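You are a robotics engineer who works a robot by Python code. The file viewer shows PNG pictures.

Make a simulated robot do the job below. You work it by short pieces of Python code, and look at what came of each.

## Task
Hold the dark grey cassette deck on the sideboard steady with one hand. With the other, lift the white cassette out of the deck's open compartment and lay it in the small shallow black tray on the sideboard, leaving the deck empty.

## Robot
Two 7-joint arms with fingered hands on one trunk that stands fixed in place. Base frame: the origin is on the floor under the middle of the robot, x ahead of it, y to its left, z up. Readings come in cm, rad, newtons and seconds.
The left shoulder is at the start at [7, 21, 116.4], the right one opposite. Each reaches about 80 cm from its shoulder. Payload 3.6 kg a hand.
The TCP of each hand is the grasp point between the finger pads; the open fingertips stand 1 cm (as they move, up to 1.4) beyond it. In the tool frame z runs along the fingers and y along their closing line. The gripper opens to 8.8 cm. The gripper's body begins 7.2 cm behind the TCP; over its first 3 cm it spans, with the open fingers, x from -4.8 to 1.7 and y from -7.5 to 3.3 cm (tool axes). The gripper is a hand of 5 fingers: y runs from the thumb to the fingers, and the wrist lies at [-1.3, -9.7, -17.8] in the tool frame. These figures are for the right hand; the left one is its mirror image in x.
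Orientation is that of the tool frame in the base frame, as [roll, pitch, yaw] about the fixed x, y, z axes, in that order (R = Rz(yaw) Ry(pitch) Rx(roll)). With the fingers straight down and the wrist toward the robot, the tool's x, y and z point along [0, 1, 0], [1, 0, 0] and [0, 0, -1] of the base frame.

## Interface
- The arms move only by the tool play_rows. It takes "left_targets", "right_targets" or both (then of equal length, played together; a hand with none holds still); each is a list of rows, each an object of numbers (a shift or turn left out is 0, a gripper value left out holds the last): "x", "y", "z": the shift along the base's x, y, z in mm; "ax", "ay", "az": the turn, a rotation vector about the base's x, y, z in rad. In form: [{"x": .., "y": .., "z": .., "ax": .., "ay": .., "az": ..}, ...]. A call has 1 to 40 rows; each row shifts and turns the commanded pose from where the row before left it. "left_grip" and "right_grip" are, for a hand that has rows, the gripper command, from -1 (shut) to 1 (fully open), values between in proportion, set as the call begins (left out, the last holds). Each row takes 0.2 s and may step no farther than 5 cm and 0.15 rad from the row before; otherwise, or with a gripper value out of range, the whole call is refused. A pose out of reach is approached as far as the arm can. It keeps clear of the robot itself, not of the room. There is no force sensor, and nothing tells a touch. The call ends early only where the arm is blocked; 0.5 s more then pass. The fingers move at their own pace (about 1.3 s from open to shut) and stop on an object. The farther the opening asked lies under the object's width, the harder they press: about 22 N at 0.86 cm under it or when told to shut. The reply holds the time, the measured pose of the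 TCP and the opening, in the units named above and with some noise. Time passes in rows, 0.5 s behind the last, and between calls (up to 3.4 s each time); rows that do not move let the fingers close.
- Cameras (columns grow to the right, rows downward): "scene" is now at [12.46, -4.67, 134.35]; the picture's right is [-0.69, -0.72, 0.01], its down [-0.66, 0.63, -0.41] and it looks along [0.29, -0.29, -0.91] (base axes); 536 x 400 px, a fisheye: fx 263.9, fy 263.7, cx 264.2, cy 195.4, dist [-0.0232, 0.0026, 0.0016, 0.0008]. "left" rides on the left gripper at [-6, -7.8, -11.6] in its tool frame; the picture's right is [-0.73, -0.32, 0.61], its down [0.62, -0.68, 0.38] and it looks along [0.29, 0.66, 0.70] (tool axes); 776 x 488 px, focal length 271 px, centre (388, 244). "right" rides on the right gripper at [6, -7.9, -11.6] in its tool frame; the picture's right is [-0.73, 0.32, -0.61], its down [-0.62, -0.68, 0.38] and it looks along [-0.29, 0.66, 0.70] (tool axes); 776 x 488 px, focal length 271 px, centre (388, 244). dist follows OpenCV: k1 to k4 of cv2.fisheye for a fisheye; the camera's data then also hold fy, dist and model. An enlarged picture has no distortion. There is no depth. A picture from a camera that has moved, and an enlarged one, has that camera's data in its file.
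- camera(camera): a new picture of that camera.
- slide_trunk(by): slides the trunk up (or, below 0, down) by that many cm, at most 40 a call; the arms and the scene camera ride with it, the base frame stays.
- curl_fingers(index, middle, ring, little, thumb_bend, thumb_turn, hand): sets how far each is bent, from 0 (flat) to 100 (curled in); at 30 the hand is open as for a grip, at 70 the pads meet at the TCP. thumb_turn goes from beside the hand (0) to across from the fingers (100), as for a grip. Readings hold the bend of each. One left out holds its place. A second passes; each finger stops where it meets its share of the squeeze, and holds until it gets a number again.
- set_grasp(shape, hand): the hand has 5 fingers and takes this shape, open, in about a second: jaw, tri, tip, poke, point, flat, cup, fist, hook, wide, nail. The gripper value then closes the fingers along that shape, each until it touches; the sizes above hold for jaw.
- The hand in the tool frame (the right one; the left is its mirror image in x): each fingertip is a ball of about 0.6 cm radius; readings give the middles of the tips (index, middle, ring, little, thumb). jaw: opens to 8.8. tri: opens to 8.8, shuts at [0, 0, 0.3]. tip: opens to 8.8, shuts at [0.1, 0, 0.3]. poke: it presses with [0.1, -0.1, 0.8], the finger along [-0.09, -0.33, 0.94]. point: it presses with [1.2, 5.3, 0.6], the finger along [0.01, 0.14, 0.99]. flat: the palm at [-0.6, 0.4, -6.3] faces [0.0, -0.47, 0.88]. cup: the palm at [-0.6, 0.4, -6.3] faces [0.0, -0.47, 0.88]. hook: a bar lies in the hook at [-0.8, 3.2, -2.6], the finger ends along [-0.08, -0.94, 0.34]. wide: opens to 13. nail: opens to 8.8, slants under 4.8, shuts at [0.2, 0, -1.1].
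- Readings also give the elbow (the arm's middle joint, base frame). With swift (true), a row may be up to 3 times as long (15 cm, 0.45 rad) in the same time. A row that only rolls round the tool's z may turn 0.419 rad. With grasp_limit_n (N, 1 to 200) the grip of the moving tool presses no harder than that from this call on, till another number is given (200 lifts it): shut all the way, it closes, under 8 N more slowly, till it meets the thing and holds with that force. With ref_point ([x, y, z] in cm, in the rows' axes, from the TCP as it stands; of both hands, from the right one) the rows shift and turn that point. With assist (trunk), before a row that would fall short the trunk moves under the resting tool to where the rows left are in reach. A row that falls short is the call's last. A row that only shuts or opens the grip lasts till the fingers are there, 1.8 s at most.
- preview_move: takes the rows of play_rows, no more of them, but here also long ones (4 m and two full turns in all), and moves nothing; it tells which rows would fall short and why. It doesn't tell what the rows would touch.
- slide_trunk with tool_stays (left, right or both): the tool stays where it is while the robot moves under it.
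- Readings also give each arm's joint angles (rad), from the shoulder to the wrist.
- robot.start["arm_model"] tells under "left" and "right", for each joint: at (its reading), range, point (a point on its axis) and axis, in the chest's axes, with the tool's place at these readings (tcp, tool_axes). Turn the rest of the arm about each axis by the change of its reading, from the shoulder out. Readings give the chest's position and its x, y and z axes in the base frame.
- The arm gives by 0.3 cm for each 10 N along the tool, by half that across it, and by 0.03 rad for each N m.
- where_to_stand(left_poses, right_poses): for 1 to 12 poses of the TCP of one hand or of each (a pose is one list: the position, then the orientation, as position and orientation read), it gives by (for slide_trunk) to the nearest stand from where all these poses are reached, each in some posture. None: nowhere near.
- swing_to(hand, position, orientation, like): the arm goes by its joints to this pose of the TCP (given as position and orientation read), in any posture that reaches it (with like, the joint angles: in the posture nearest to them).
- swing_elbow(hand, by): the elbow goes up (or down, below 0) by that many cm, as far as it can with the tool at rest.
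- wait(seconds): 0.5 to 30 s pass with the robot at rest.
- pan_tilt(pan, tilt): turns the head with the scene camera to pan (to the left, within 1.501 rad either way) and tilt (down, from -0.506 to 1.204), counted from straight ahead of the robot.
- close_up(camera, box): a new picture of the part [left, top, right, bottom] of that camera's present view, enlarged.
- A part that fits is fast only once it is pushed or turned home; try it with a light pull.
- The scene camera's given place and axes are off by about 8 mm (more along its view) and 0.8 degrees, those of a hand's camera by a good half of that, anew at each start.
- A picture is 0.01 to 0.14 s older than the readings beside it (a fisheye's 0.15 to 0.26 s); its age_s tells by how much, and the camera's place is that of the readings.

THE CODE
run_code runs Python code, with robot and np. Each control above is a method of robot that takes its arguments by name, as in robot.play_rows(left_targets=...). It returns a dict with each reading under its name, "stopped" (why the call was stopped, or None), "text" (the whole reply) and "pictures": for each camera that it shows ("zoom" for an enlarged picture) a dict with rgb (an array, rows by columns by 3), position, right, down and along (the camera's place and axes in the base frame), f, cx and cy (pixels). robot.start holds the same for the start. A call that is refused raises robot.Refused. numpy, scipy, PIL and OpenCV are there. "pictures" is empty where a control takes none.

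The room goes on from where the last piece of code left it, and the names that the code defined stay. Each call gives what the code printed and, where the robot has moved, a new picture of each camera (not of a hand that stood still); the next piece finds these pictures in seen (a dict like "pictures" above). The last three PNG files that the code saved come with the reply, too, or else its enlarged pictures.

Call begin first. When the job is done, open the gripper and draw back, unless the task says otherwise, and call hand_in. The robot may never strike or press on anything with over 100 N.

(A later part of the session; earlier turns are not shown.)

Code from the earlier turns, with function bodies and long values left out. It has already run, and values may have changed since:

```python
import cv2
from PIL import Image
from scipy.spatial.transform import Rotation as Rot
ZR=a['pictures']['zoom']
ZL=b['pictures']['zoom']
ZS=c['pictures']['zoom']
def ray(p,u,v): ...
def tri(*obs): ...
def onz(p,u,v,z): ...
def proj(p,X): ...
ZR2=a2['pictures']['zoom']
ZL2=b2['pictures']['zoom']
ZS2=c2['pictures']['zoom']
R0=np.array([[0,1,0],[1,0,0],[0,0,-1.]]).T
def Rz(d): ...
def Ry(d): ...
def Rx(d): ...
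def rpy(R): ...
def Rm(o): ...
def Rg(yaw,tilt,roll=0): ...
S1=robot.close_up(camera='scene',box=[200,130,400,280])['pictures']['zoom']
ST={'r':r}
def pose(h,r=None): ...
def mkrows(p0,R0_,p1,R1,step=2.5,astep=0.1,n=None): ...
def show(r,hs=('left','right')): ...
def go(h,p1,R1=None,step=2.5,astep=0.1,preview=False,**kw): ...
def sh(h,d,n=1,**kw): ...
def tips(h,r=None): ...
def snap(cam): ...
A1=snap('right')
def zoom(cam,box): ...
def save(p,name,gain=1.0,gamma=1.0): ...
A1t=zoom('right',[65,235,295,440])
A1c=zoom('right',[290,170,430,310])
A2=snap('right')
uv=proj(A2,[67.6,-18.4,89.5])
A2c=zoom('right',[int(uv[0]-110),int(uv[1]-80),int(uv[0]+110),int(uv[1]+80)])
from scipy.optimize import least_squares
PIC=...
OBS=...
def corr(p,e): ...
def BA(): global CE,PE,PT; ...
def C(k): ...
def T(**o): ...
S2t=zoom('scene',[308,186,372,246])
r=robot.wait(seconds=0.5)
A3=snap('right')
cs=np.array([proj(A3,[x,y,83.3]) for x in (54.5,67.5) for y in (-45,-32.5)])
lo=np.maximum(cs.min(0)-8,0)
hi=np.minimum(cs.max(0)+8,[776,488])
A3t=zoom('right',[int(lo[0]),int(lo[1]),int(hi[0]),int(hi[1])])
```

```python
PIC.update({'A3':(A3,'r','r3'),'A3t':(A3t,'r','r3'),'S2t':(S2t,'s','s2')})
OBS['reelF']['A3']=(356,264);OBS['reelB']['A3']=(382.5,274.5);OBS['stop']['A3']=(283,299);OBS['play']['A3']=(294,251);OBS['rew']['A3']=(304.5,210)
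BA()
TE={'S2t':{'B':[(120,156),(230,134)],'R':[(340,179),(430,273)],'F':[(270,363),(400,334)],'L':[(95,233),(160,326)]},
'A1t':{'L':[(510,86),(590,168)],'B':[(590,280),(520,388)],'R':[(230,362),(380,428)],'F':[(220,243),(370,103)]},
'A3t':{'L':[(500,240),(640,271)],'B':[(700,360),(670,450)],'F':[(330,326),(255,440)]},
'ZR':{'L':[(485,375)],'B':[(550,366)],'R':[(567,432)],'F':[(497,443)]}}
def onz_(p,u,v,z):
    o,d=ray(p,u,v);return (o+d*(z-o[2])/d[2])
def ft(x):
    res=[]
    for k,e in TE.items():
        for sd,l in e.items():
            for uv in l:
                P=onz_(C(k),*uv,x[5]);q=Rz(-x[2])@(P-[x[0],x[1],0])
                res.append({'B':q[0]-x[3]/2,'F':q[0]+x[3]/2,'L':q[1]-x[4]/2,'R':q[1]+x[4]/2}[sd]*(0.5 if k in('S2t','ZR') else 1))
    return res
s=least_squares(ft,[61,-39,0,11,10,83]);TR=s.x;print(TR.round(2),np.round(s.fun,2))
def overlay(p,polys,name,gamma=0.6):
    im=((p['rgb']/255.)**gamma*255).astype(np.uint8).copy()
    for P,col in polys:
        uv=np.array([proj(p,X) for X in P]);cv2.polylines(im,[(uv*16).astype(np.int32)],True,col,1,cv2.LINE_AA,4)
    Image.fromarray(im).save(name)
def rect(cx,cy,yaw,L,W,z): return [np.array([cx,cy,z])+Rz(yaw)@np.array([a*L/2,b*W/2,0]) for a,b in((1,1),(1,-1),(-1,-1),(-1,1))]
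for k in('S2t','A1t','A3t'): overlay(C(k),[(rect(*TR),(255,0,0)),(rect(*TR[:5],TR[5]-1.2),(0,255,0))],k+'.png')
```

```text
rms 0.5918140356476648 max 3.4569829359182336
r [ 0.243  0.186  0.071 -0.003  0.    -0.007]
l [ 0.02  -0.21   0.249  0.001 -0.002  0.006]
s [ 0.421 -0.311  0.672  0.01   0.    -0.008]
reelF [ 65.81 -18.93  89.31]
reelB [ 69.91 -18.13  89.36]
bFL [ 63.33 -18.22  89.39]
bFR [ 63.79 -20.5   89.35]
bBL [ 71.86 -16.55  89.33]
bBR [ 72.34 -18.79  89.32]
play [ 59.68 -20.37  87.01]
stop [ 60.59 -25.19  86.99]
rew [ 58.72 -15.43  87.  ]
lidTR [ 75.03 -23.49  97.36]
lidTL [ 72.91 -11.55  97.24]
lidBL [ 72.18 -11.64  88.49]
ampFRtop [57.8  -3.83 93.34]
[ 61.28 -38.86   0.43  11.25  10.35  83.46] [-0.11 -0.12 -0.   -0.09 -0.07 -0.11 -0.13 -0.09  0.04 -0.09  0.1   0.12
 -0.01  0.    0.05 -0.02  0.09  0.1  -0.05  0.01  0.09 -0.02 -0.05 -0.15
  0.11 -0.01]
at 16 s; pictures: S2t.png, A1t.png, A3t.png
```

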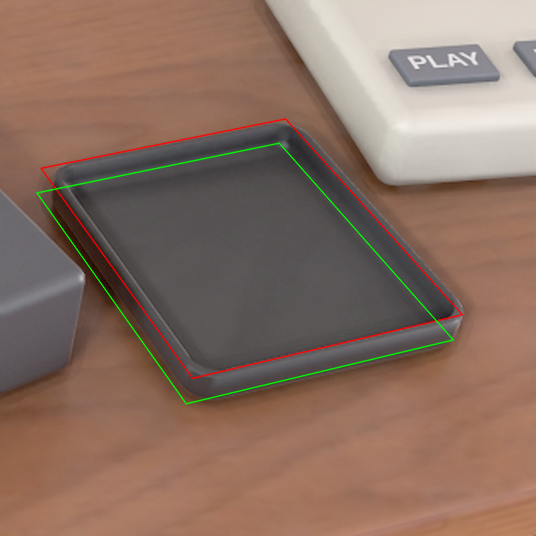

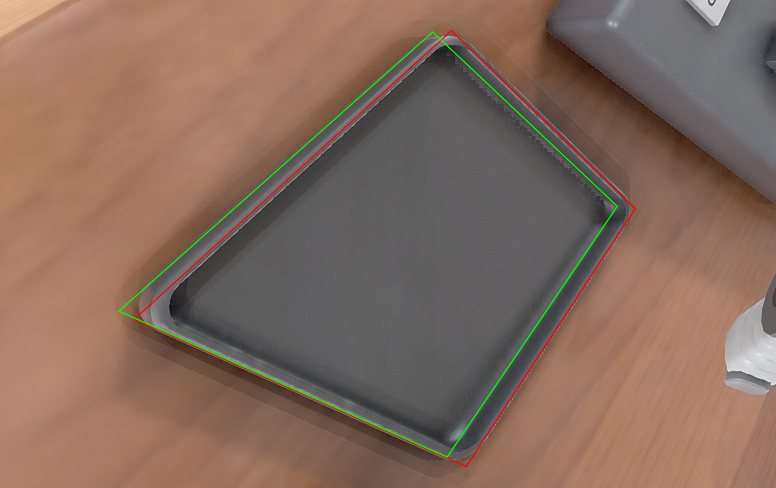

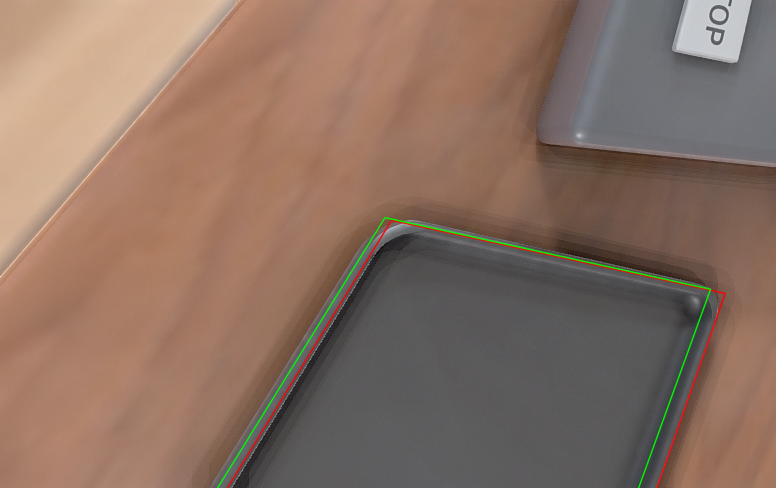

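```python
DC=np.array([67.87,-18.72,0]);DY=11.2
def D(u,v,z): return DC+Rz(DY)@np.array([u,v,z])
r=robot.set_grasp(shape='jaw',hand='left');show(r)
def path(h,wps):
    p,R=pose(h);rows=[]
    for p1,R1 in wps:
        rows+=mkrows(p,R,p1,R1,n=1);p,R=np.array(p1,float),R1
    return rows
for tilt in (22,25,28):
    wps=[(D(-3,0,98),Rg(DY,tilt)),(D(0,0,89),Rg(DY,tilt)),(D(-3,0,95),Rg(DY,tilt)),([61.3,-38.9,92],Rg(0.4,tilt)),([61.3,-38.9,83],Rg(0.4,tilt))]
    print(tilt,robot.preview_move(right_targets=path('right',wps))['text'])
RL=Rz(-15)@Ry(-15)@R0
pL=D(-4.4,7.7,87.1)-RL@np.array([1.01,5.01,0.29]);print(pL)
print(robot.preview_move(left_targets=path('left',[([55,-8,103],RL),(pL+[0,0,5],RL),(pL,RL)]))['text'])
```

```text
t 17.1 stopped None
left [56.98, 2.66, 111.81] [3.138, -0.006, 1.57] w 8.22 bend [30.0, 27.0, 25.0, 23.0, 33.0, 88.0] 
   q [2.189, 0.374, -1.688, 1.555, -1.62, 1.436, -1.955] elbow [31.41, 29.93, 125.19]
right [60.0, -27.03, 101.02] [-3.137, 0.171, 2.935] w 8.3 bend [31.0, 93.0, 95.0, 96.0, 30.0, 97.0] 
   q [-0.881, 2.297, 0.824, 1.351, 2.573, -1.054, -1.274] elbow [25.38, -42.8, 120.83]
22 right hand would fall short: row 2, 3, 5 (row 2: joint 1, 2 at its end (1 is at the shoulder); short by 9.8 cm and 0.0 rad; another posture of the arm reaches the last pose; with assist the robot looks for a place from which the rows are in reach)
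right fingertips at the last pose, as now bent (base frame): [[61.3, -33.9, 82.7], [60.5, -39.1, 86.9], [61.5, -39.4, 88.0], [62.2, -39.5, 88.9], [61.3, -43.8, 82.8]]
25 right hand would fall short: row 2, 3, 5 (row 2: joint 1, 2, 5 at its end (1 is at the shoulder); short by 8.3 cm and 0.0 rad; another posture of the arm reaches the last pose; with assist the robot looks for a place from which the rows are in reach)
right fingertips at the last pose, as now bent (base frame): [[61.3, -33.9, 82.7], [60.3, -39.1, 86.9], [61.2, -39.4, 88.0], [61.8, -39.5, 88.9], [61.3, -43.8, 82.8]]
28 right hand would fall short: row 2, 3, 5 (row 2: joint 1, 2, 5 at its end (1 is at the shoulder); short by 7.2 cm and 0.0 rad; another posture of the arm reaches the last pose; with assist the robot looks for a place from which the rows are in reach)
right fingertips at the last pose, as now bent (base frame): [[61.3, -33.9, 82.7], [60.1, -39.1, 86.8], [60.9, -39.4, 88.0], [61.5, -39.5, 89.0], [61.3, -43.8, 82.8]]
[ 57.04989194 -11.72493522  86.08343507]
every row is in reach
left fingertips at the last pose, as now bent (base frame): [[61.4, -13.5, 87.2], [62.1, -12.1, 87.2], [62.6, -10.7, 87.7], [62.2, -9.1, 89.3], [52.5, -11.2, 84.6]]
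at 17 s; pictures: scene, left
```

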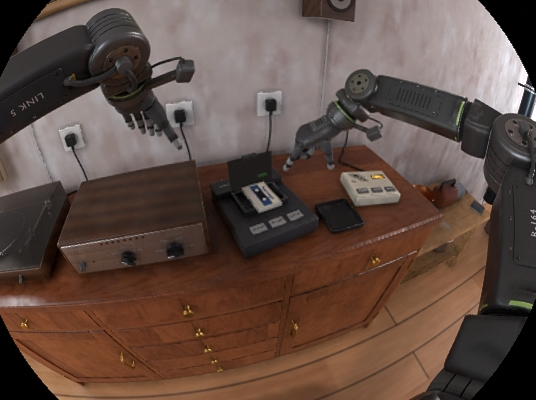

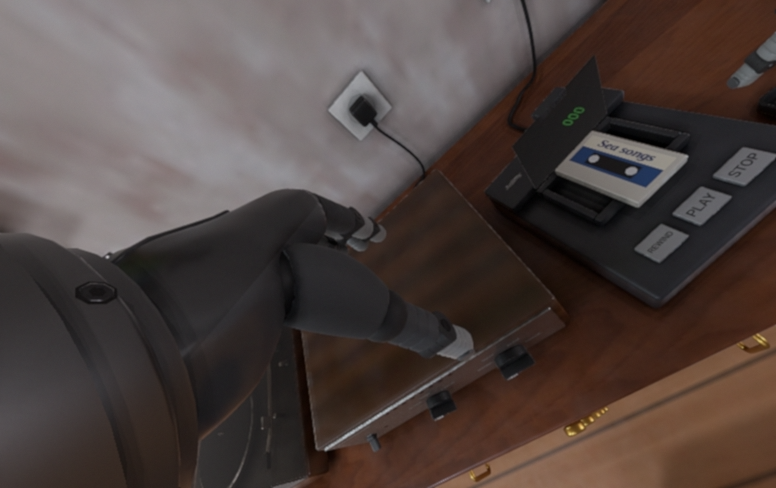

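```python
AM=robot.start['arm_model']
def fk(h,q,chest=None):
    m=AM[h];Tm=np.eye(4);pts=[]
    for i in range(7):
        ax=np.array(m['axis'][i]);ax=ax/np.linalg.norm(ax);p=np.array(m['point'][i])
        pts.append((Tm@np.r_[p,1])[:3])
        R=Rot.from_rotvec(ax*(q[i]-m['at'][i])).as_matrix();M=np.eye(4);M[:3,:3]=R;M[:3,3]=p-R@p;Tm=Tm@M
    p=(Tm@np.r_[m['tcp'],1])[:3];R=Tm[:3,:3]@np.array(m['tool_axes']).T
    cp,cR=chest
    return cp+cR@p,cR@R,np.array([cp+cR@x for x in pts])
def chest(dz=0):
    r=ST['r'];return np.array(r['chest position'])+[0,0,dz],np.array(r['chest axes']).T
p,R,P=fk('right',ST['r']['right_joint angles'],chest());print(p,rpy(R),P.round(1),ST['r']['chest position'])
def ik(h,pt,Rt,q0,dz=0,w=0.02):
    rg=np.array(AM[h]['range']);ch=chest(dz);mid=rg.mean(1);hw=(rg[:,1]-rg[:,0])/2
    def f(q):
        p,R,_=fk(h,q,ch);return np.r_[p-pt,30*Rot.from_matrix(R@Rt.T).as_rotvec(),w*10*((q-mid)/hw)**3]
    s=least_squares(f,np.clip(q0,rg[:,0]+.01,rg[:,1]-.01),bounds=(rg[:,0],rg[:,1]))
    return s.x,np.linalg.norm(s.fun[:6]),fk(h,s.x,ch)[2][3]
for dz in (0,-5,-10):
  for tilt in (22,26,30):
    for nm,pt,yaw in (('g',D(0,0,89),DY),('t',np.array([61.3,-38.9,83]),0.4)):
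      for q0 in ([2.2,0.85,-2.3,1.3,2.5,-1,-1.7],[1.5,0.3,-1,1.0,2,-1,-1.7]):
        q,e,el=ik('right',pt,Rg(yaw,tilt),np.array(q0),dz);print(dz,tilt,nm,q.round(2),round(e,2),el.round(0))
```

```text
[ 57.67835211 -26.77093243 102.12081027] [-3.138807720722954, 0.19271047482950476, 2.9353695042234484] [[  6.9 -14.1 108.4]
 [  6.9 -20.9 108.4]
 [ 11.6 -27.8 112.3]
 [ 25.1 -42.4 120.8]
 [ 34.8 -42.  121.4]
 [ 53.6 -35.8 119.8]
 [ 55.1 -32.7 115.5]] [2.28, -0.02, 108.6]
0 22 g [ 1.49  0.49 -1.46  0.71  2.15 -1.25 -1.8 ] 0.0 [ 35. -33. 106.]
0 22 g [ 1.49  0.49 -1.46  0.71  2.15 -1.25 -1.8 ] 0.0 [ 35. -33. 106.]
0 22 t [ 1.31  0.92 -1.38  0.85  2.18 -1.24 -1.95] 0.0 [ 27. -43. 104.]
0 22 t [ 1.31  0.92 -1.38  0.85  2.18 -1.24 -1.95] 0.0 [ 27. -43. 104.]
0 26 g [ 1.45  0.55 -1.4   0.83  2.09 -1.17 -1.79] 0.0 [ 34. -35. 106.]
0 26 g [ 1.45  0.55 -1.4   0.83  2.09 -1.17 -1.79] 0.0 [ 34. -35. 106.]
0 26 t [ 1.24  0.96 -1.27  0.94  2.14 -1.18 -1.96] 0.0 [ 26. -44. 103.]
0 26 t [ 1.24  0.96 -1.27  0.94  2.14 -1.18 -1.96] 0.0 [ 26. -44. 103.]
0 30 g [ 1.41  0.6  -1.33  0.93  2.04 -1.11 -1.78] 0.0 [ 34. -36. 105.]
0 30 g [ 1.41  0.6  -1.33  0.93  2.04 -1.11 -1.78] 0.0 [ 34. -36. 105.]
0 30 t [ 1.15  1.   -1.16  1.01  2.1  -1.12 -1.98] 0.0 [ 25. -45. 102.]
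0 30 t [ 1.15  1.   -1.16  1.01  2.1  -1.12 -1.98] 0.0 [ 25. -45. 102.]
-5 22 g [ 1.6   0.49 -1.52  0.7   2.21 -1.3  -1.75] 0.0 [ 35. -33. 104.]
-5 22 g [ 1.6   0.49 -1.52  0.7   2.21 -1.3  -1.75] 0.0 [ 35. -33. 104.]
-5 22 t [ 1.46  0.95 -1.49  0.9   2.23 -1.27 -1.89] 0.0 [ 27. -44. 101.]
-5 22 t [ 1.46  0.95 -1.49  0.9   2.23 -1.27 -1.89] 0.0 [ 27. -44. 101.]
-5 26 g [ 1.57  0.56 -1.47  0.84  2.15 -1.22 -1.74] 0.0 [ 34. -35. 104.]
-5 26 g [ 1.57  0.56 -1.47  0.84  2.15 -1.22 -1.74] 0.0 [ 34. -35. 104.]
-5 26 t [ 1.4   1.   -1.39  0.99  2.19 -1.21 -1.9 ] 0.0 [ 26. -45. 101.]
-5 26 t [ 1.4   1.   -1.39  0.99  2.19 -1.21 -1.9 ] 0.0 [ 26. -45. 101.]
-5 30 g [ 1.53  0.61 -1.4   0.94  2.1  -1.15 -1.73] 0.0 [ 34. -36. 103.]
-5 30 g [ 1.53  0.61 -1.4   0.94  2.1  -1.15 -1.73] 0.0 [ 34. -36. 103.]
-5 30 t [ 1.31  1.04 -1.28  1.07  2.15 -1.15 -1.91] 0.0 [ 24. -46. 100.]
-5 30 t [ 1.31  1.04 -1.28  1.07  2.15 -1.15 -1.91] 0.0 [ 24. -46. 100.]
-10 22 g [ 1.7   0.46 -1.58  0.64  2.27 -1.37 -1.73] 0.01 [ 35. -32. 102.]
-10 22 g [ 1.7   0.46 -1.58  0.64  2.27 -1.37 -1.73] 0.01 [ 35. -32. 102.]
-10 22 t [ 1.62  0.96 -1.6   0.91  2.28 -1.32 -1.84] 0.0 [ 27. -44.  99.]
-10 22 t [ 1.62  0.96 -1.6   0.91  2.28 -1.32 -1.84] 0.0 [ 27. -44.  99.]
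-10 26 g [ 1.68  0.54 -1.53  0.79  2.22 -1.28 -1.71] 0.0 [ 35. -34. 102.]
-10 26 g [ 1.68  0.54 -1.53  0.79  2.22 -1.28 -1.71] 0.0 [ 35. -34. 102.]
-10 26 t [ 1.56  1.01 -1.51  1.    2.23 -1.26 -1.84] 0.0 [ 26. -45.  98.]
-10 26 t [ 1.56  1.01 -1.51  1.    2.23 -1.26 -1.84] 0.0 [ 26. -45.  98.]
-10 30 g [ 1.65  0.6  -1.47  0.91  2.16 -1.21 -1.71] 0.0 [ 34. -36. 101.]
-10 30 g [ 1.65  0.6  -1.47  0.91  2.16 -1.21 -1.71] 0.0 [ 34. -36. 101.]
-10 30 t [ 1.49  1.06 -1.41  1.08  2.19 -1.2  -1.85] 0.0 [ 24. -46.  97.]
-10 30 t [ 1.49  1.06 -1.41  1.08  2.19 -1.2  -1.85] 0.0 [ 24. -46.  97.]
at 17 s; pictures: none, as the robot has not moved
```

```python
r=go('right',[46,-40,106],Rg(0,24))
off=np.array([2.3,-0.2,-1.0])
pt=np.array([52,-38,104.]);Rt=Rg(0,24)
q,e,el=ik('right',pt-off,Rt,np.array([1.3,1.0,-1.3,1.2,2.2,-1.2,-1.9]));print(q.round(2),e,el)
q0=np.array(r['right_joint angles'])
for t in np.linspace(0,1,7):
    p,R,P=fk('right',q0+(q-q0)*t,chest());print((p+off).round(0),P[3].round(0),P[5].round(0))
```

```text
t 20.0 stopped None
right [46.09, -39.84, 105.66] [3.138, 0.42, -3.14] w 8.3 bend [31.0, 93.0, 95.0, 96.0, 30.0, 97.0] 
   q [-0.429, 1.644, 0.84, 1.686, 2.258, -1.438, -1.459] elbow [10.44, -51.45, 111.55]
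[ 2.05  1.33 -1.73  1.53  2.23 -1.38 -1.48] 0.0036023329060299236 [ 15.97347816 -50.19412015 112.53269255]
[ 46. -40. 106.] [ 10. -51. 112.] [ 37. -49. 123.]
[ 46. -42. 104.] [ 10. -52. 110.] [ 37. -52. 121.]
[ 47. -42. 103.] [ 10. -52. 109.] [ 37. -53. 119.]
[ 48. -41. 102.] [ 11. -52. 108.] [ 39. -52. 118.]
[ 50. -39. 102.] [ 13. -51. 108.] [ 41. -51. 118.]
[ 51. -38. 102.] [ 15. -51. 110.] [ 43. -49. 119.]
[ 52. -38. 104.] [ 16. -50. 113.] [ 44. -47. 122.]
at 20 s; pictures: scene, right
```

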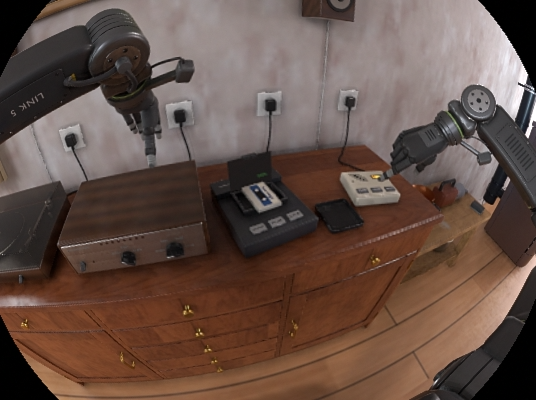

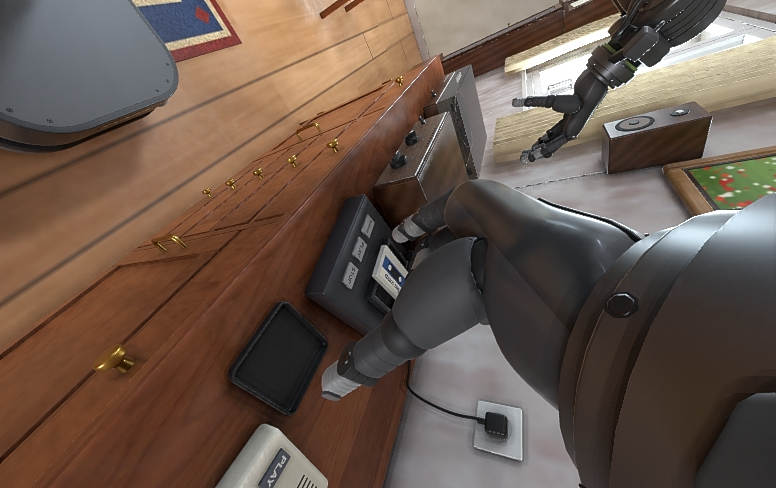

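```python
r=robot.swing_to(hand='right',position=pt.tolist(),orientation=rpy(Rt),like=q.tolist());show(r)
for tilt in (16,19,22,25):
    wps=[(D(-3,0,100),Rg(DY,tilt)),(D(0,0,89),Rg(DY,tilt)),(D(-3,0,95),Rg(DY,tilt)),([61.3,-38.9,92],Rg(0.4,tilt)),([61.3,-38.9,83],Rg(0.4,tilt))]
    print(tilt,robot.preview_move(right_targets=path('right',wps))['text'])
```

```text
t 26.3 stopped None
left [56.99, 2.65, 111.8] [3.138, -0.006, 1.572] w 8.12 bend [30.0, 30.0, 30.0, 30.0, 35.0, 97.0] 
   q [2.187, 0.377, -1.691, 1.559, -1.621, 1.433, -1.953] elbow [31.28, 29.72, 125.25]
right [51.96, -37.95, 103.97] [-3.141, 0.42, -3.136] w 8.3 bend [31.0, 93.0, 95.0, 96.0, 30.0, 97.0] 
   q [-1.066, 1.792, 1.374, 1.548, 2.239, -1.349, -1.499] elbow [15.55, -50.12, 112.47]
16 right hand would fall short: row 1, 2, 3, 4, 5 (row 1: joint 1, 2 at its end (1 is at the shoulder); short by 2.4 cm and 0.017 rad; another posture of the arm reaches the last pose; with assist the robot looks for a place from which the rows are in reach)
right fingertips at the last pose, as now bent (base frame): [[61.4, -34.0, 82.8], [61.0, -39.2, 87.1], [62.1, -39.5, 88.0], [62.9, -39.6, 88.9], [61.4, -43.9, 82.9]]
19 right hand would fall short: row 1, 2, 3, 4, 5 (row 1: joint 1, 2 at its end (1 is at the shoulder); short by 1.3 cm and 0.017 rad; another posture of the arm reaches the last pose; with assist the robot looks for a place from which the rows are in reach)
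right fingertips at the last pose, as now bent (base frame): [[61.4, -34.0, 82.8], [60.8, -39.3, 87.1], [61.8, -39.5, 88.1], [62.6, -39.6, 89.0], [61.4, -43.9, 82.9]]
22 right hand would fall short: row 1, 2, 3, 5 (row 1: joint 1, 2 at its end (1 is at the shoulder); short by 0.4 cm and 0.0 rad; another posture of the arm reaches the last pose; with assist the robot looks for a place from which the rows are in reach)
right fingertips at the last pose, as now bent (base frame): [[61.4, -34.0, 82.8], [60.6, -39.3, 87.0], [61.6, -39.6, 88.1], [62.3, -39.7, 89.0], [61.4, -43.9, 82.9]]
25 right hand would fall short: row 2, 3, 5 (row 2: joint 1, 2 at its end (1 is at the shoulder); short by 9.5 cm and 0.0 rad; another posture of the arm reaches the last pose; with assist the robot looks for a place from which the rows are in reach)
right fingertips at the last pose, as now bent (base frame): [[61.4, -34.0, 82.9], [60.4, -39.3, 87.0], [61.3, -39.6, 88.1], [62.0, -39.7, 89.1], [61.4, -43.9, 82.9]]
at 28 s; pictures: scene, right
```

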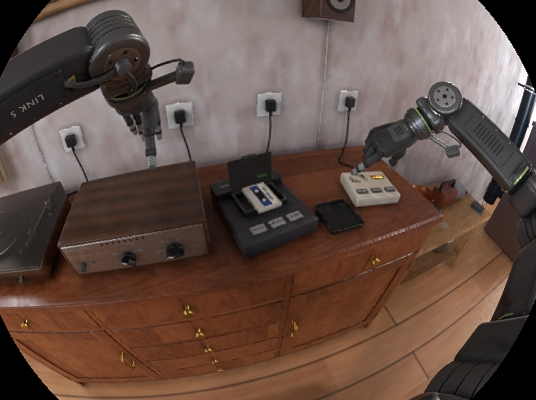

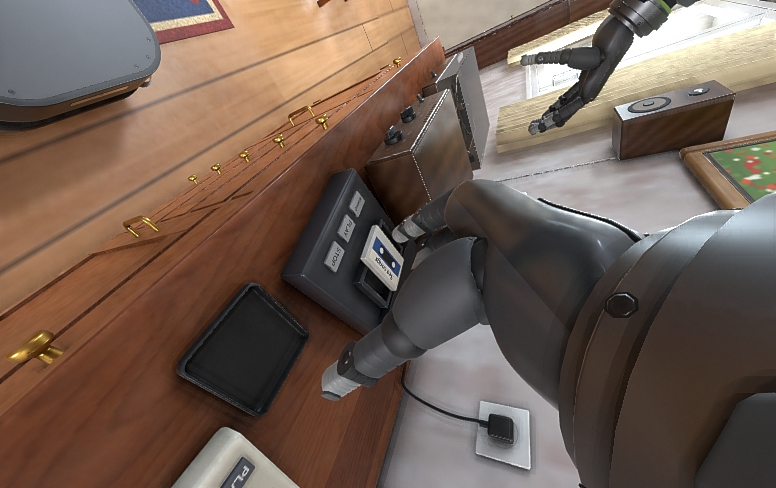

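```python
print(r['text'][:300])
pt=np.array([60,-38,101.]);Rt=Rg(0,28)
q,e,el=ik('right',pt-off,Rt,np.array([1.3,1.0,-1.3,1.2,2.2,-1.2,-1.9]));print(q.round(2),e,el)
q0=np.array(r['right_joint angles'])
for t in np.linspace(0,1,7):
    p,R,P=fk('right',q0+(q-q0)*t,chest());print((p+off).round(0),P[3].round(0),P[5].round(0))
r=robot.swing_to(hand='right',position=pt.tolist(),orientation=rpy(Rt),like=q.tolist());show(r)
```

```text
time: 26.3
left_position: [56.99, 2.65, 111.8]
left_orientation: [3.138, -0.006, 1.572]
left_grip_width: 8.12
left_shape: jaw
left_bend: [30.0, 30.0, 30.0, 30.0, 35.0, 97.0]
left_fingertips: [[-0.47, 5.0, 0.24], [0.8, 5.02, 0.29], [2.3, 5.01, 0.01], [3.55, 4.82, -1.66], [-0.02, -4.99, 0.08]]
left_jo
[ 1.84  1.14 -1.64  1.25  2.24 -1.28 -1.66] 0.0029443818797228643 [ 21.80358604 -47.7862487  112.36817476]
[ 52. -38. 104.] [ 15. -50. 113.] [ 43. -48. 121.]
[ 50. -45. 103.] [ 12. -51. 112.] [ 39. -54. 121.]
[ 49. -49. 101.] [ 10. -52. 109.] [ 37. -58. 117.]
[ 50. -48.  97.] [ 11. -52. 106.] [ 39. -59. 113.]
[ 54. -44.  96.] [ 15. -51. 105.] [ 43. -56. 110.]
[ 57. -40.  97.] [ 19. -49. 107.] [ 48. -52. 112.]
[ 60. -38. 101.] [ 22. -48. 112.] [ 50. -47. 118.]
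t 35.0 stopped None
left [57.05, 2.56, 111.87] [3.138, -0.006, 1.572] w 8.12 bend [30.0, 30.0, 30.0, 30.0, 35.0, 97.0] 
   q [2.183, 0.379, -1.691, 1.564, -1.625, 1.433, -1.95] elbow [31.67, 29.62, 125.24]
right [60.01, -37.96, 100.92] [3.14, 0.484, 3.14] w 8.3 bend [31.0, 93.0, 95.0, 96.0, 30.0, 97.0] 
   q [1.733, 1.15, -1.489, 1.262, 2.18, -1.293, -1.642] elbow [22.12, -47.81, 111.28]
at 35 s; pictures: scene, right
```

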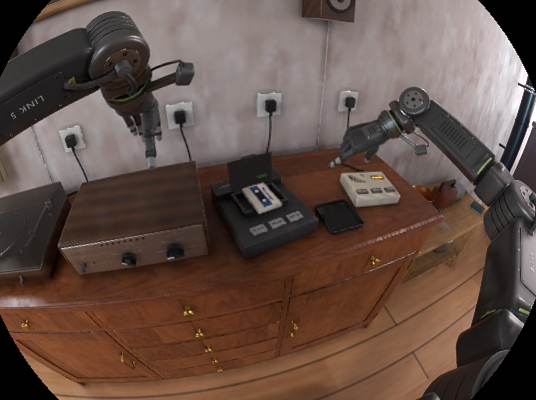

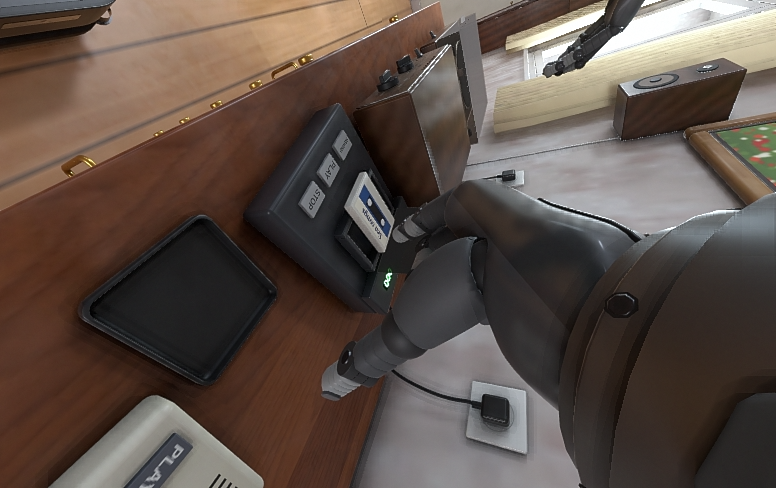

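```python
for tilt in (12,16,19,22,25):
    wps=[(D(-3,0,100),Rg(DY,tilt)),(D(0,0,89),Rg(DY,tilt)),(D(-3,0,95),Rg(DY,tilt)),([61.3,-38.9,92],Rg(0.4,tilt)),([61.3,-38.9,83],Rg(0.4,tilt))]
    print(tilt,robot.preview_move(right_targets=path('right',wps))['text'])
r=robot.set_grasp(shape='tri',hand='right');r=robot.wait(seconds=1.5);print(r['right_fingertips'],r['right_bend'],r['right_grip_width']);ST['r']=r
```

```text
12 right hand would fall short: row 2 (row 2: joint 5, 6 at its end (1 is at the shoulder); short by 2.8 cm and 0.0 rad; another posture of the arm reaches the last pose; with assist the robot looks for a place from which the rows are in reach)
right fingertips at the last pose, as now bent (base frame): [[61.3, -34.0, 82.9], [61.2, -39.2, 87.2], [62.4, -39.5, 88.0], [63.2, -39.6, 88.8], [61.4, -43.9, 83.0]]
16 every row is in reach
right fingertips at the last pose, as now bent (base frame): [[61.3, -34.0, 82.9], [60.9, -39.2, 87.1], [62.0, -39.5, 88.1], [62.8, -39.6, 88.9], [61.4, -43.9, 83.0]]
19 every row is in reach
right fingertips at the last pose, as now bent (base frame): [[61.3, -34.0, 82.9], [60.7, -39.2, 87.1], [61.8, -39.5, 88.1], [62.5, -39.6, 89.0], [61.4, -43.9, 83.0]]
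22 every row is in reach
right fingertips at the last pose, as now bent (base frame): [[61.3, -34.0, 82.9], [60.5, -39.2, 87.1], [61.5, -39.5, 88.1], [62.2, -39.6, 89.1], [61.4, -43.9, 83.0]]
25 every row is in reach
right fingertips at the last pose, as now bent (base frame): [[61.3, -34.0, 82.9], [60.3, -39.2, 87.0], [61.2, -39.5, 88.1], [61.9, -39.6, 89.1], [61.4, -43.9, 83.0]]
[[0.8, 4.97, 0.24], [-0.66, 5.03, 0.24], [-2.04, -0.52, -4.63], [-3.2, -0.67, -5.19], [0.06, -5.04, 0.1]] [31.0, 30.0, 95.0, 96.0, 33.0, 97.0] 8.62
at 42 s; pictures: scene
```

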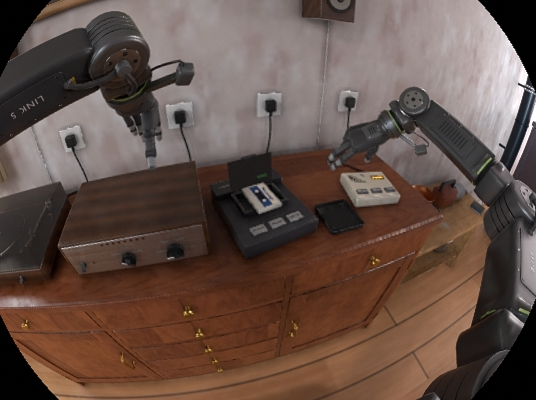

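```python
for g in (0.8,0.6,0.45,0.3,0.85):
    r=robot.play_rows(right_targets=[{}]*3,right_grip=g);print(g,r['right_grip_width'],r['right_fingertips'],r['right_bend'])
ST['r']=r
```

```text
0.8 7.98 [[0.67, 4.57, 0.35], [-0.71, 4.54, 0.32], [-2.07, -0.6, -4.74], [-3.2, -0.67, -5.19], [-0.01, -4.62, 0.25]] [34.0, 34.0, 95.0, 96.0, 33.0, 97.0]
0.6 6.92 [[0.65, 3.98, 0.36], [-0.73, 4.0, 0.42], [-2.09, -0.58, -4.66], [-3.0, -0.71, -5.22], [0.02, -3.99, 0.35]] [38.0, 39.0, 95.0, 96.0, 39.0, 98.0]
0.45 6.56 [[0.7, 3.82, 0.31], [-0.68, 3.81, 0.29], [-2.09, -0.58, -4.66], [-3.13, -0.72, -5.15], [0.0, -3.88, 0.26]] [41.0, 41.0, 95.0, 96.0, 39.0, 99.0]
0.3 5.74 [[0.83, 3.32, 0.31], [-0.69, 3.42, 0.32], [-2.09, -0.58, -4.66], [-3.11, -0.69, -5.11], [0.07, -3.5, 0.36]] [44.0, 44.0, 95.0, 96.0, 44.0, 99.0]
0.85 7.85 [[0.7, 4.66, 0.27], [-0.69, 4.71, 0.35], [-2.09, -0.58, -4.66], [-3.11, -0.69, -5.11], [0.0, -4.75, 0.19]] [33.0, 33.0, 95.0, 96.0, 36.0, 98.0]
at 51 s; pictures: scene, right
```

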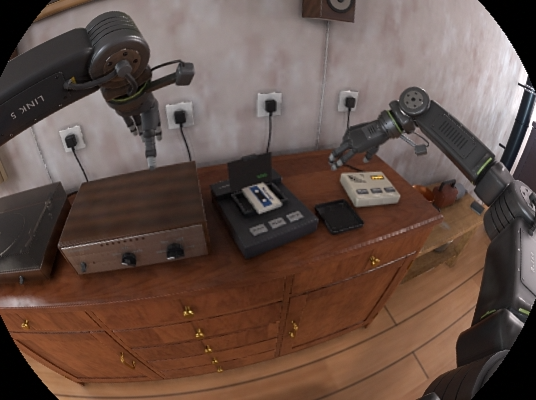

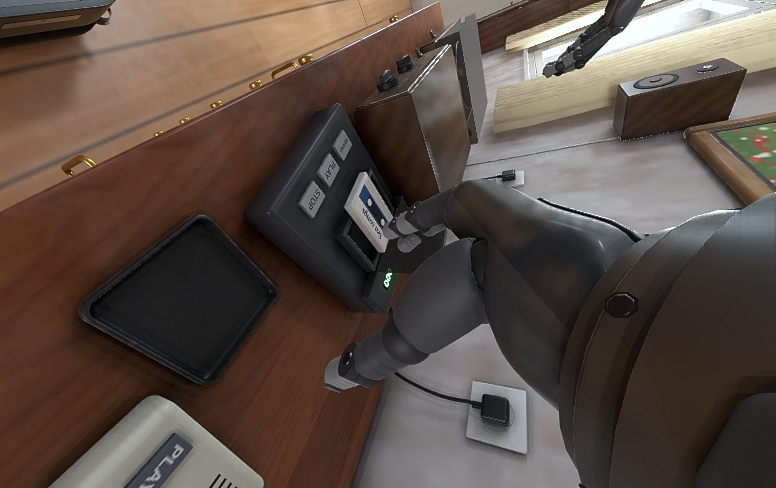

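```python
r=go('left',[54,-9,103],RL)
r=go('left',pL+[0,0,3.5],RL,step=1.5)
r=robot.wait(seconds=0.5);ST['r']=r
print(tips('left'))
L1=snap('left')
L1z=zoom('left',[330,170,620,400]);S3=zoom('scene',[195,150,335,265])
```

```text
t 55.6 stopped None
left [54.03, -8.94, 103.09] [2.876, 0.005, 1.311] w 8.12 bend [30.0, 30.0, 30.0, 30.0, 35.0, 97.0] 
   q [2.164, 0.19, -1.871, 1.831, -2.021, 1.117, -1.545] elbow [33.03, 24.26, 125.09]
t 58.8 stopped None
left [56.7, -11.82, 89.56] [2.882, -0.002, 1.31] w 8.12 bend [30.0, 30.0, 30.0, 30.0, 35.0, 97.0] 
   q [1.881, 0.037, -2.023, 1.676, -2.33, 1.056, -1.379] elbow [36.87, 19.48, 116.69]
[[ 61.45 -13.45  90.45]
 [ 61.8  -12.23  90.41]
 [ 62.11 -10.76  90.68]
 [ 61.84  -9.4   92.24]
 [ 52.2  -10.53  88.02]]
at 61 s; pictures: scene, left, 081_zoom.png, 082_zoom.png
```

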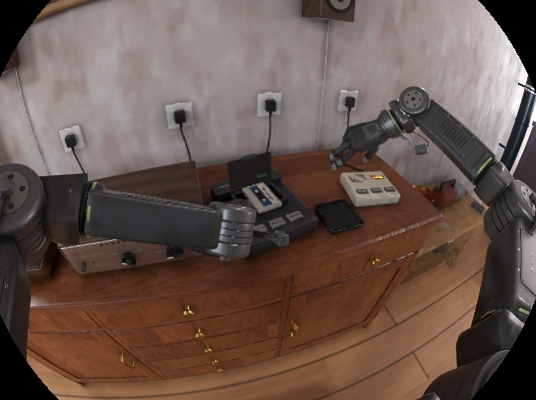

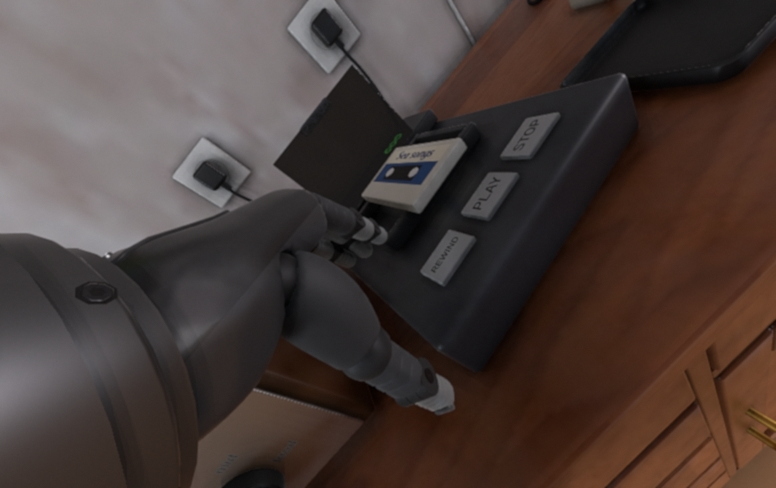

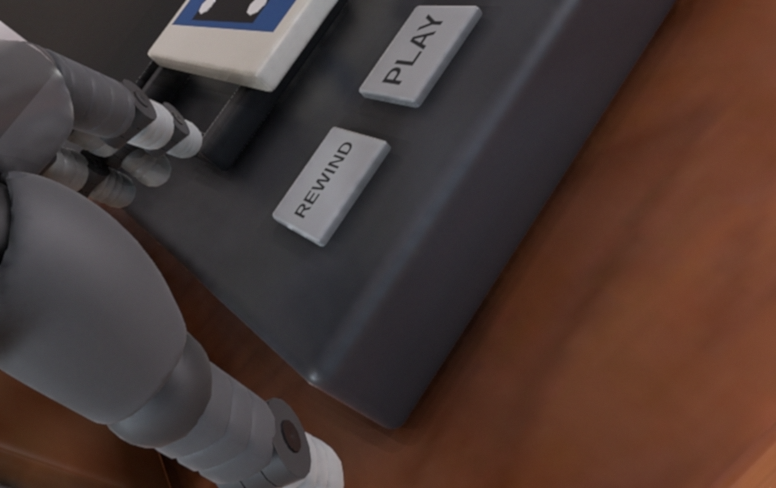

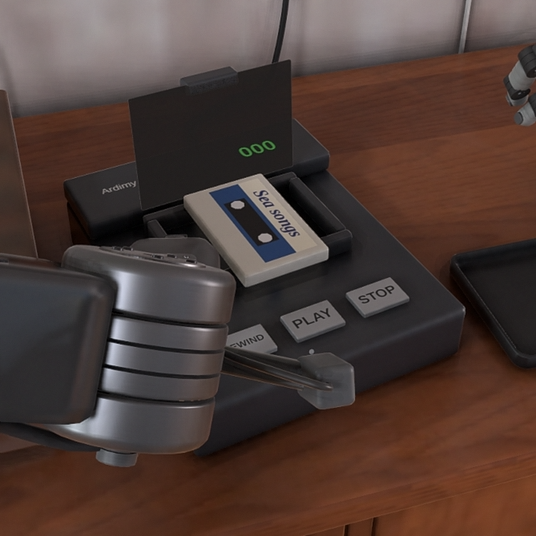

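```python
PIC.update({'L1':(L1,'l','l1'),'L1z':(L1z,'l','l1'),'S3':(S3,'s','s3')})
OBS['reelF'].update(L1=(412.5,172),S3=(265,237));OBS['reelB'].update(L1=(389,173.5),S3=(237,205))
OBS['play'].update(L1z=(422,51),S3=(312,318));OBS['rew'].update(L1z=(331,183));OBS['stop'].update(L1=(530,134),S3=(377,294))
OBS['lidTR'].update(L1=(353,66),S3=(291,59));OBS['lidTL'].update(L1=(276,163),S3=(129,97))
BA()
tp=tips('left')
pol=[]
for t in tp[:3]:
    pol.append(([[t[0]+0.7*np.cos(a),t[1]+0.7*np.sin(a),86.5] for a in np.linspace(0,6.28,16)],(255,0,0)))
    pol.append(([t,[t[0],t[1],86.5]],(0,255,0)))
overlay(C('L1z'),pol,'l1z.png',gamma=0.7)
```

```text
rms 0.6471975282717868 max 3.3561769786341245
r [ 0.282  0.193  0.018 -0.003 -0.    -0.006]
l [-0.125 -0.047  0.235  0.003 -0.001  0.003]
s [ 0.541 -0.266  0.638  0.011 -0.002 -0.009]
reelF [ 65.82 -18.94  89.34]
reelB [ 69.95 -18.13  89.35]
bFL [ 63.35 -18.23  89.4 ]
bFR [ 63.8  -20.5   89.37]
bBL [ 71.9  -16.55  89.33]
bBR [ 72.38 -18.8   89.33]
play [ 59.67 -20.37  87.  ]
stop [ 60.59 -25.21  87.05]
rew [ 58.72 -15.42  86.99]
lidTR [ 75.13 -23.52  97.34]
lidTL [ 73.   -11.56  97.25]
lidBL [ 72.23 -11.63  88.49]
ampFRtop [57.8  -3.79 93.35]
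at 61 s; pictures: l1z.png
```

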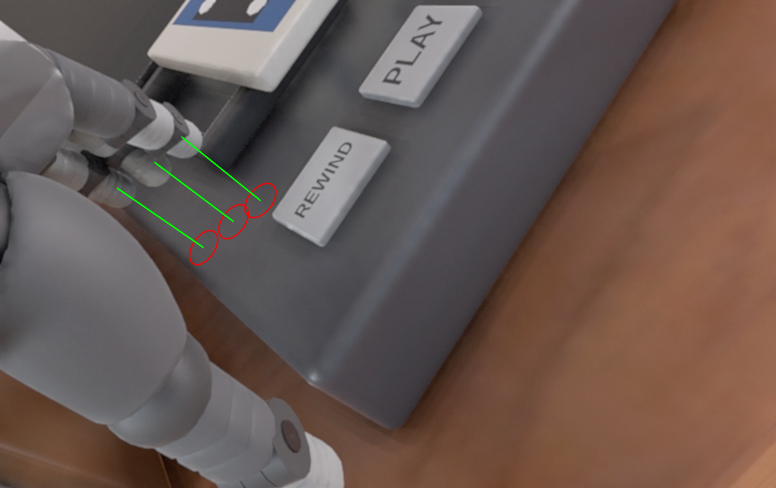

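```python
d=Rz(DY)@np.array([0.4,-0.15,-2.4])
r=sh('left',d,n=4)
r=robot.wait(seconds=0.5);ST['r']=r;z0=r['left_position'][2];print(r['left_position'],tips('left')[:3,2])
cz=z0
for i in range(6):
    r=robot.play_rows(left_targets=[dict(z=-2),{}]);ST['r']=r;cz-=0.2
    print(round(cz,2),r['left_position'],round(r['left_position'][2]-cz,2),r['left_orientation'],r['left_bend'],tips('left')[:3,2],r['stopped'])
    if r['left_position'][2]-cz>0.18 or r['stopped']: break
```

```text
t 64.5 stopped None
left [57.23, -11.66, 87.09] [2.88, -0.001, 1.309] w 8.12 bend [30.0, 30.0, 30.0, 30.0, 35.0, 97.0] 
   q [1.827, 0.023, -2.049, 1.642, -2.388, 1.038, -1.354] elbow [37.33, 19.07, 115.01]
[57.22, -11.65, 87.07] [88.13 88.09 88.36]
86.87 [57.19, -11.72, 86.89] 0.02 [2.88, -0.001, 1.311] [30.0, 30.0, 30.0, 30.0, 35.0, 97.0] [87.95 87.91 88.18] None
86.67 [57.21, -11.81, 86.61] -0.06 [2.88, -0.001, 1.311] [30.0, 30.0, 30.0, 30.0, 35.0, 97.0] [87.67 87.63 87.9 ] None
86.47 [57.29, -11.66, 86.52] 0.05 [2.88, -0.001, 1.309] [30.0, 30.0, 30.0, 30.0, 35.0, 97.0] [87.58 87.54 87.81] None
86.27 [57.17, -11.76, 86.44] 0.17 [2.877, -0.001, 1.311] [30.0, 29.0, 30.0, 30.0, 35.0, 97.0] [87.52 87.49 87.74] None
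86.07 [57.19, -11.78, 86.42] 0.35 [2.873, -0.004, 1.311] [30.0, 29.0, 30.0, 30.0, 35.0, 97.0] [87.51 87.47 87.75] None
at 70 s; pictures: scene, left
```

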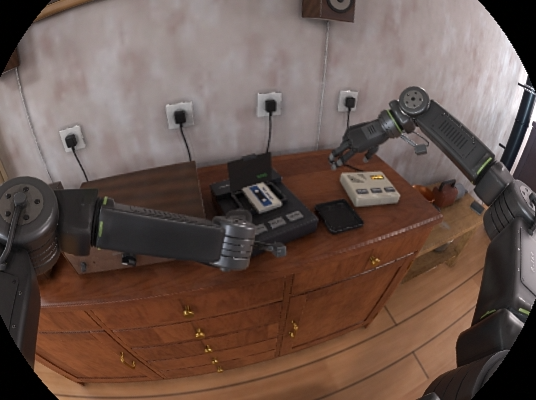

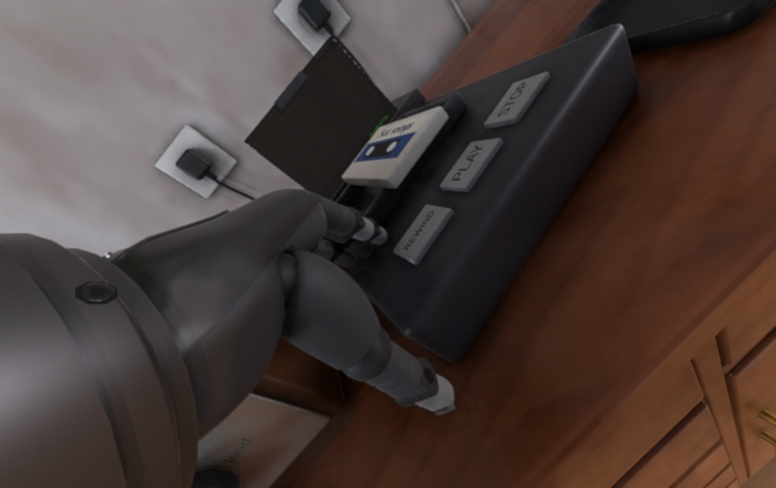

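```python
L2z=zoom('left',[320,180,470,290]);save(L2z,'l2z.png',gamma=0.6)
TILT=19;RG=Rg(DY,TILT)
r=go('right',D(-3.5,-0.0,98),RG)
r=go('right',D(-1.3,0,93),RG,step=1.2)
r=robot.wait(seconds=0.5);show(r);print(tips('right'))
A4=snap('right');A4z=zoom('right',[250,190,490,430]);L3z=zoom('left',[300,40,520,240])
save(A4z,'a4z.png',gamma=0.8);save(L3z,'l3z.png',gamma=0.7)
```

```text
t 75.2 stopped None
right [64.32, -19.28, 97.95] [-3.139, 0.333, -2.943] w 7.85 bend [33.0, 33.0, 95.0, 96.0, 36.0, 98.0] 
   q [1.709, 0.714, -1.545, 1.141, 2.189, -1.274, -1.503] elbow [31.78, -38.96, 111.67]
t 77.9 stopped None
right [66.57, -19.16, 93.08] [3.14, 0.335, -2.946] w 7.85 bend [33.0, 33.0, 95.0, 96.0, 36.0, 98.0] 
   q [1.611, 0.637, -1.552, 0.993, 2.192, -1.237, -1.621] elbow [33.36, -36.85, 109.96]
t 78.7 stopped None
left [57.34, -11.69, 86.34] [2.865, -0.002, 1.311] w 8.12 bend [30.0, 30.0, 30.0, 30.0, 35.0, 97.0] 
   q [1.808, 0.014, -2.059, 1.634, -2.426, 1.045, -1.332] elbow [37.08, 18.81, 114.61]
right [66.47, -19.23, 93.15] [3.14, 0.335, -2.946] w 7.85 bend [33.0, 33.0, 95.0, 96.0, 36.0, 98.0] 
   q [1.611, 0.639, -1.552, 0.995, 2.192, -1.237, -1.621] elbow [33.29, -36.96, 109.68]
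[[ 65.   -14.77  92.67]
 [ 66.3  -14.46  93.05]
 [ 67.02 -19.72  98.24]
 [ 67.84 -19.67  99.  ]
 [ 67.46 -23.88  92.96]]
at 80 s; pictures: scene, right, l2z.png, a4z.png, l3z.png
```

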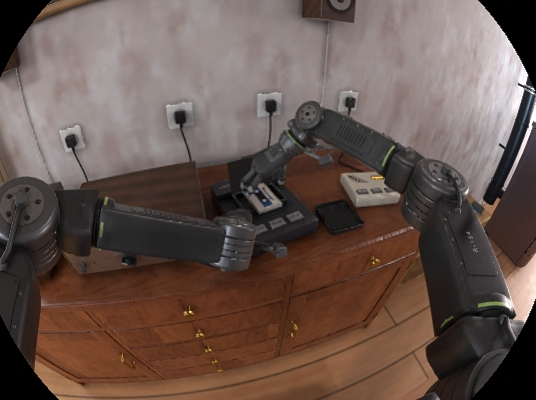

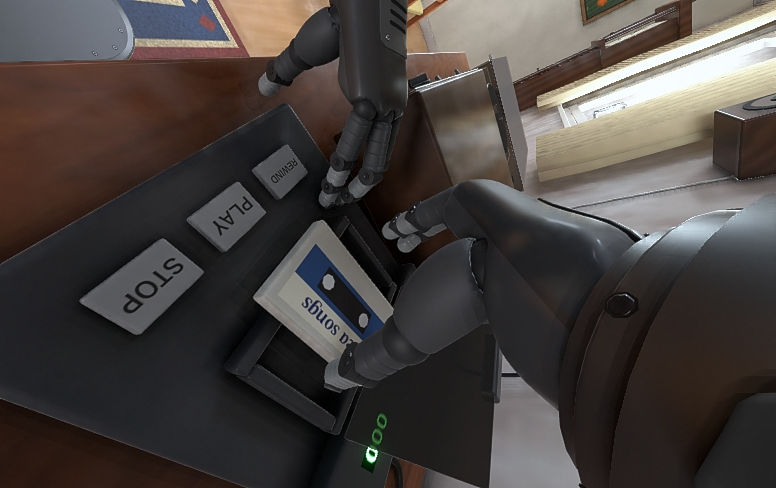

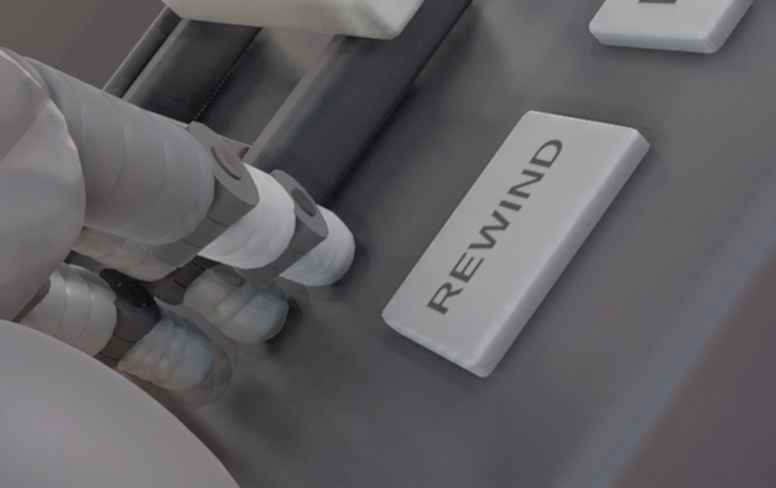

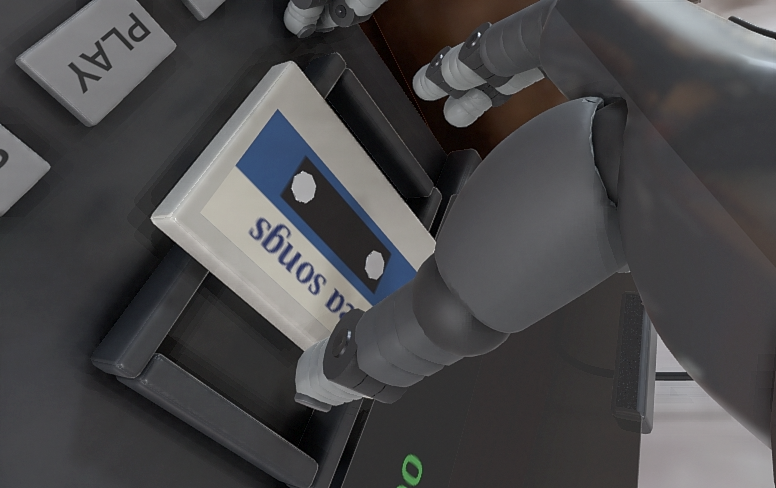

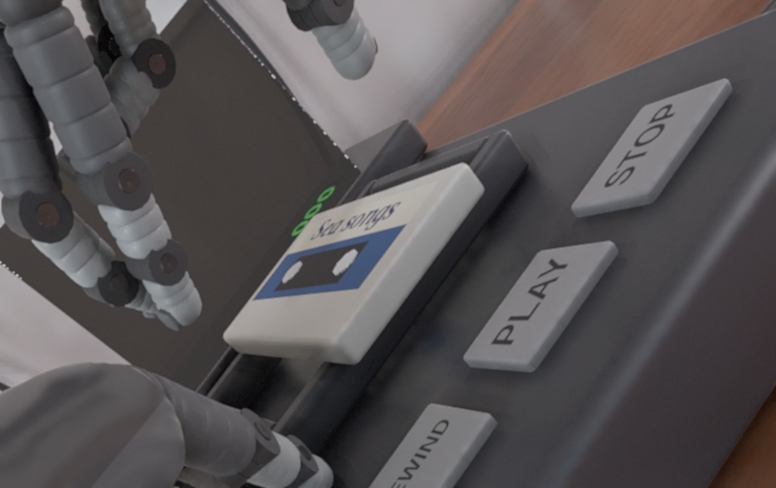

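```python
PIC.update({'A4':(A4,'r','r4'),'A4z':(A4z,'r','r4'),'L3z':(L3z,'l','l3')})
OBS['reelF'].update(A4z=(304,187),L3z=(346,262));OBS['reelB'].update(A4z=(375,265),L3z=(292,272))
OBS['bFL'].update(A4z=(278,110),L3z=(358,288));OBS['bFR'].update(A4z=(236,166),L3z=(406,225));OBS['bBL'].update(L3z=(253,298))
OBS['play'].update(A4z=(98,60),L3z=(541,303));OBS['stop'].update(L3z=(652,143))
BA()
cen=(PT['reelF']+PT['reelB'])/2
ax=PT['bBL']-PT['bFL']+PT['bBR']-PT['bFR'];yaw=np.degrees(np.arctan2(ax[1],ax[0]));print(cen,yaw)
CC=cen+Rz(yaw)@np.array([0,-0.2,0]);print(CC)
def box(c,yaw,L=10,W=6.4,H=1.2): return [(rect(c[0],c[1],yaw,L,W,c[2]),(255,0,0)),(rect(c[0],c[1],yaw,L,W,c[2]-H),(0,255,0))]
def tipcirc(p,t,rad=0.6): return ([t+rad*(np.cos(a)*np.array(p['right'])+np.sin(a)*np.array(p['down'])) for a in np.linspace(0,6.28,20)],(0,255,255))
for k in('A4z','L3z'): overlay(C(k),box(CC,yaw)+[tipcirc(C(k),t) for t in tips('right')[[0,1,4]]],k+'.png',gamma=0.8)
```

```text
rms 0.7766874645073044 max 4.338557680241955
r [ 0.28   0.155  0.081 -0.006 -0.001 -0.005]
l [-0.104 -0.116  0.356  0.002 -0.     0.005]
s [ 0.514 -0.337  0.643  0.009 -0.001 -0.009]
reelF [ 65.84 -18.95  89.28]
reelB [ 69.97 -18.15  89.28]
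bFL [ 63.41 -18.23  89.29]
bFR [ 63.84 -20.49  89.27]
bBL [ 71.91 -16.61  89.28]
bBR [ 72.42 -18.83  89.23]
play [ 59.75 -20.44  86.84]
stop [ 60.58 -25.25  87.  ]
rew [ 58.75 -15.45  86.91]
lidTR [ 75.18 -23.56  97.23]
lidTL [ 73.07 -11.6   97.16]
lidBL [ 72.27 -11.66  88.4 ]
ampFRtop [57.86 -3.81 93.29]
[ 67.90881097 -18.55402942  89.27890155] 10.855437201245952
[ 67.9464773  -18.75045051  89.27890155]
at 80 s; pictures: A4z.png, L3z.png
```

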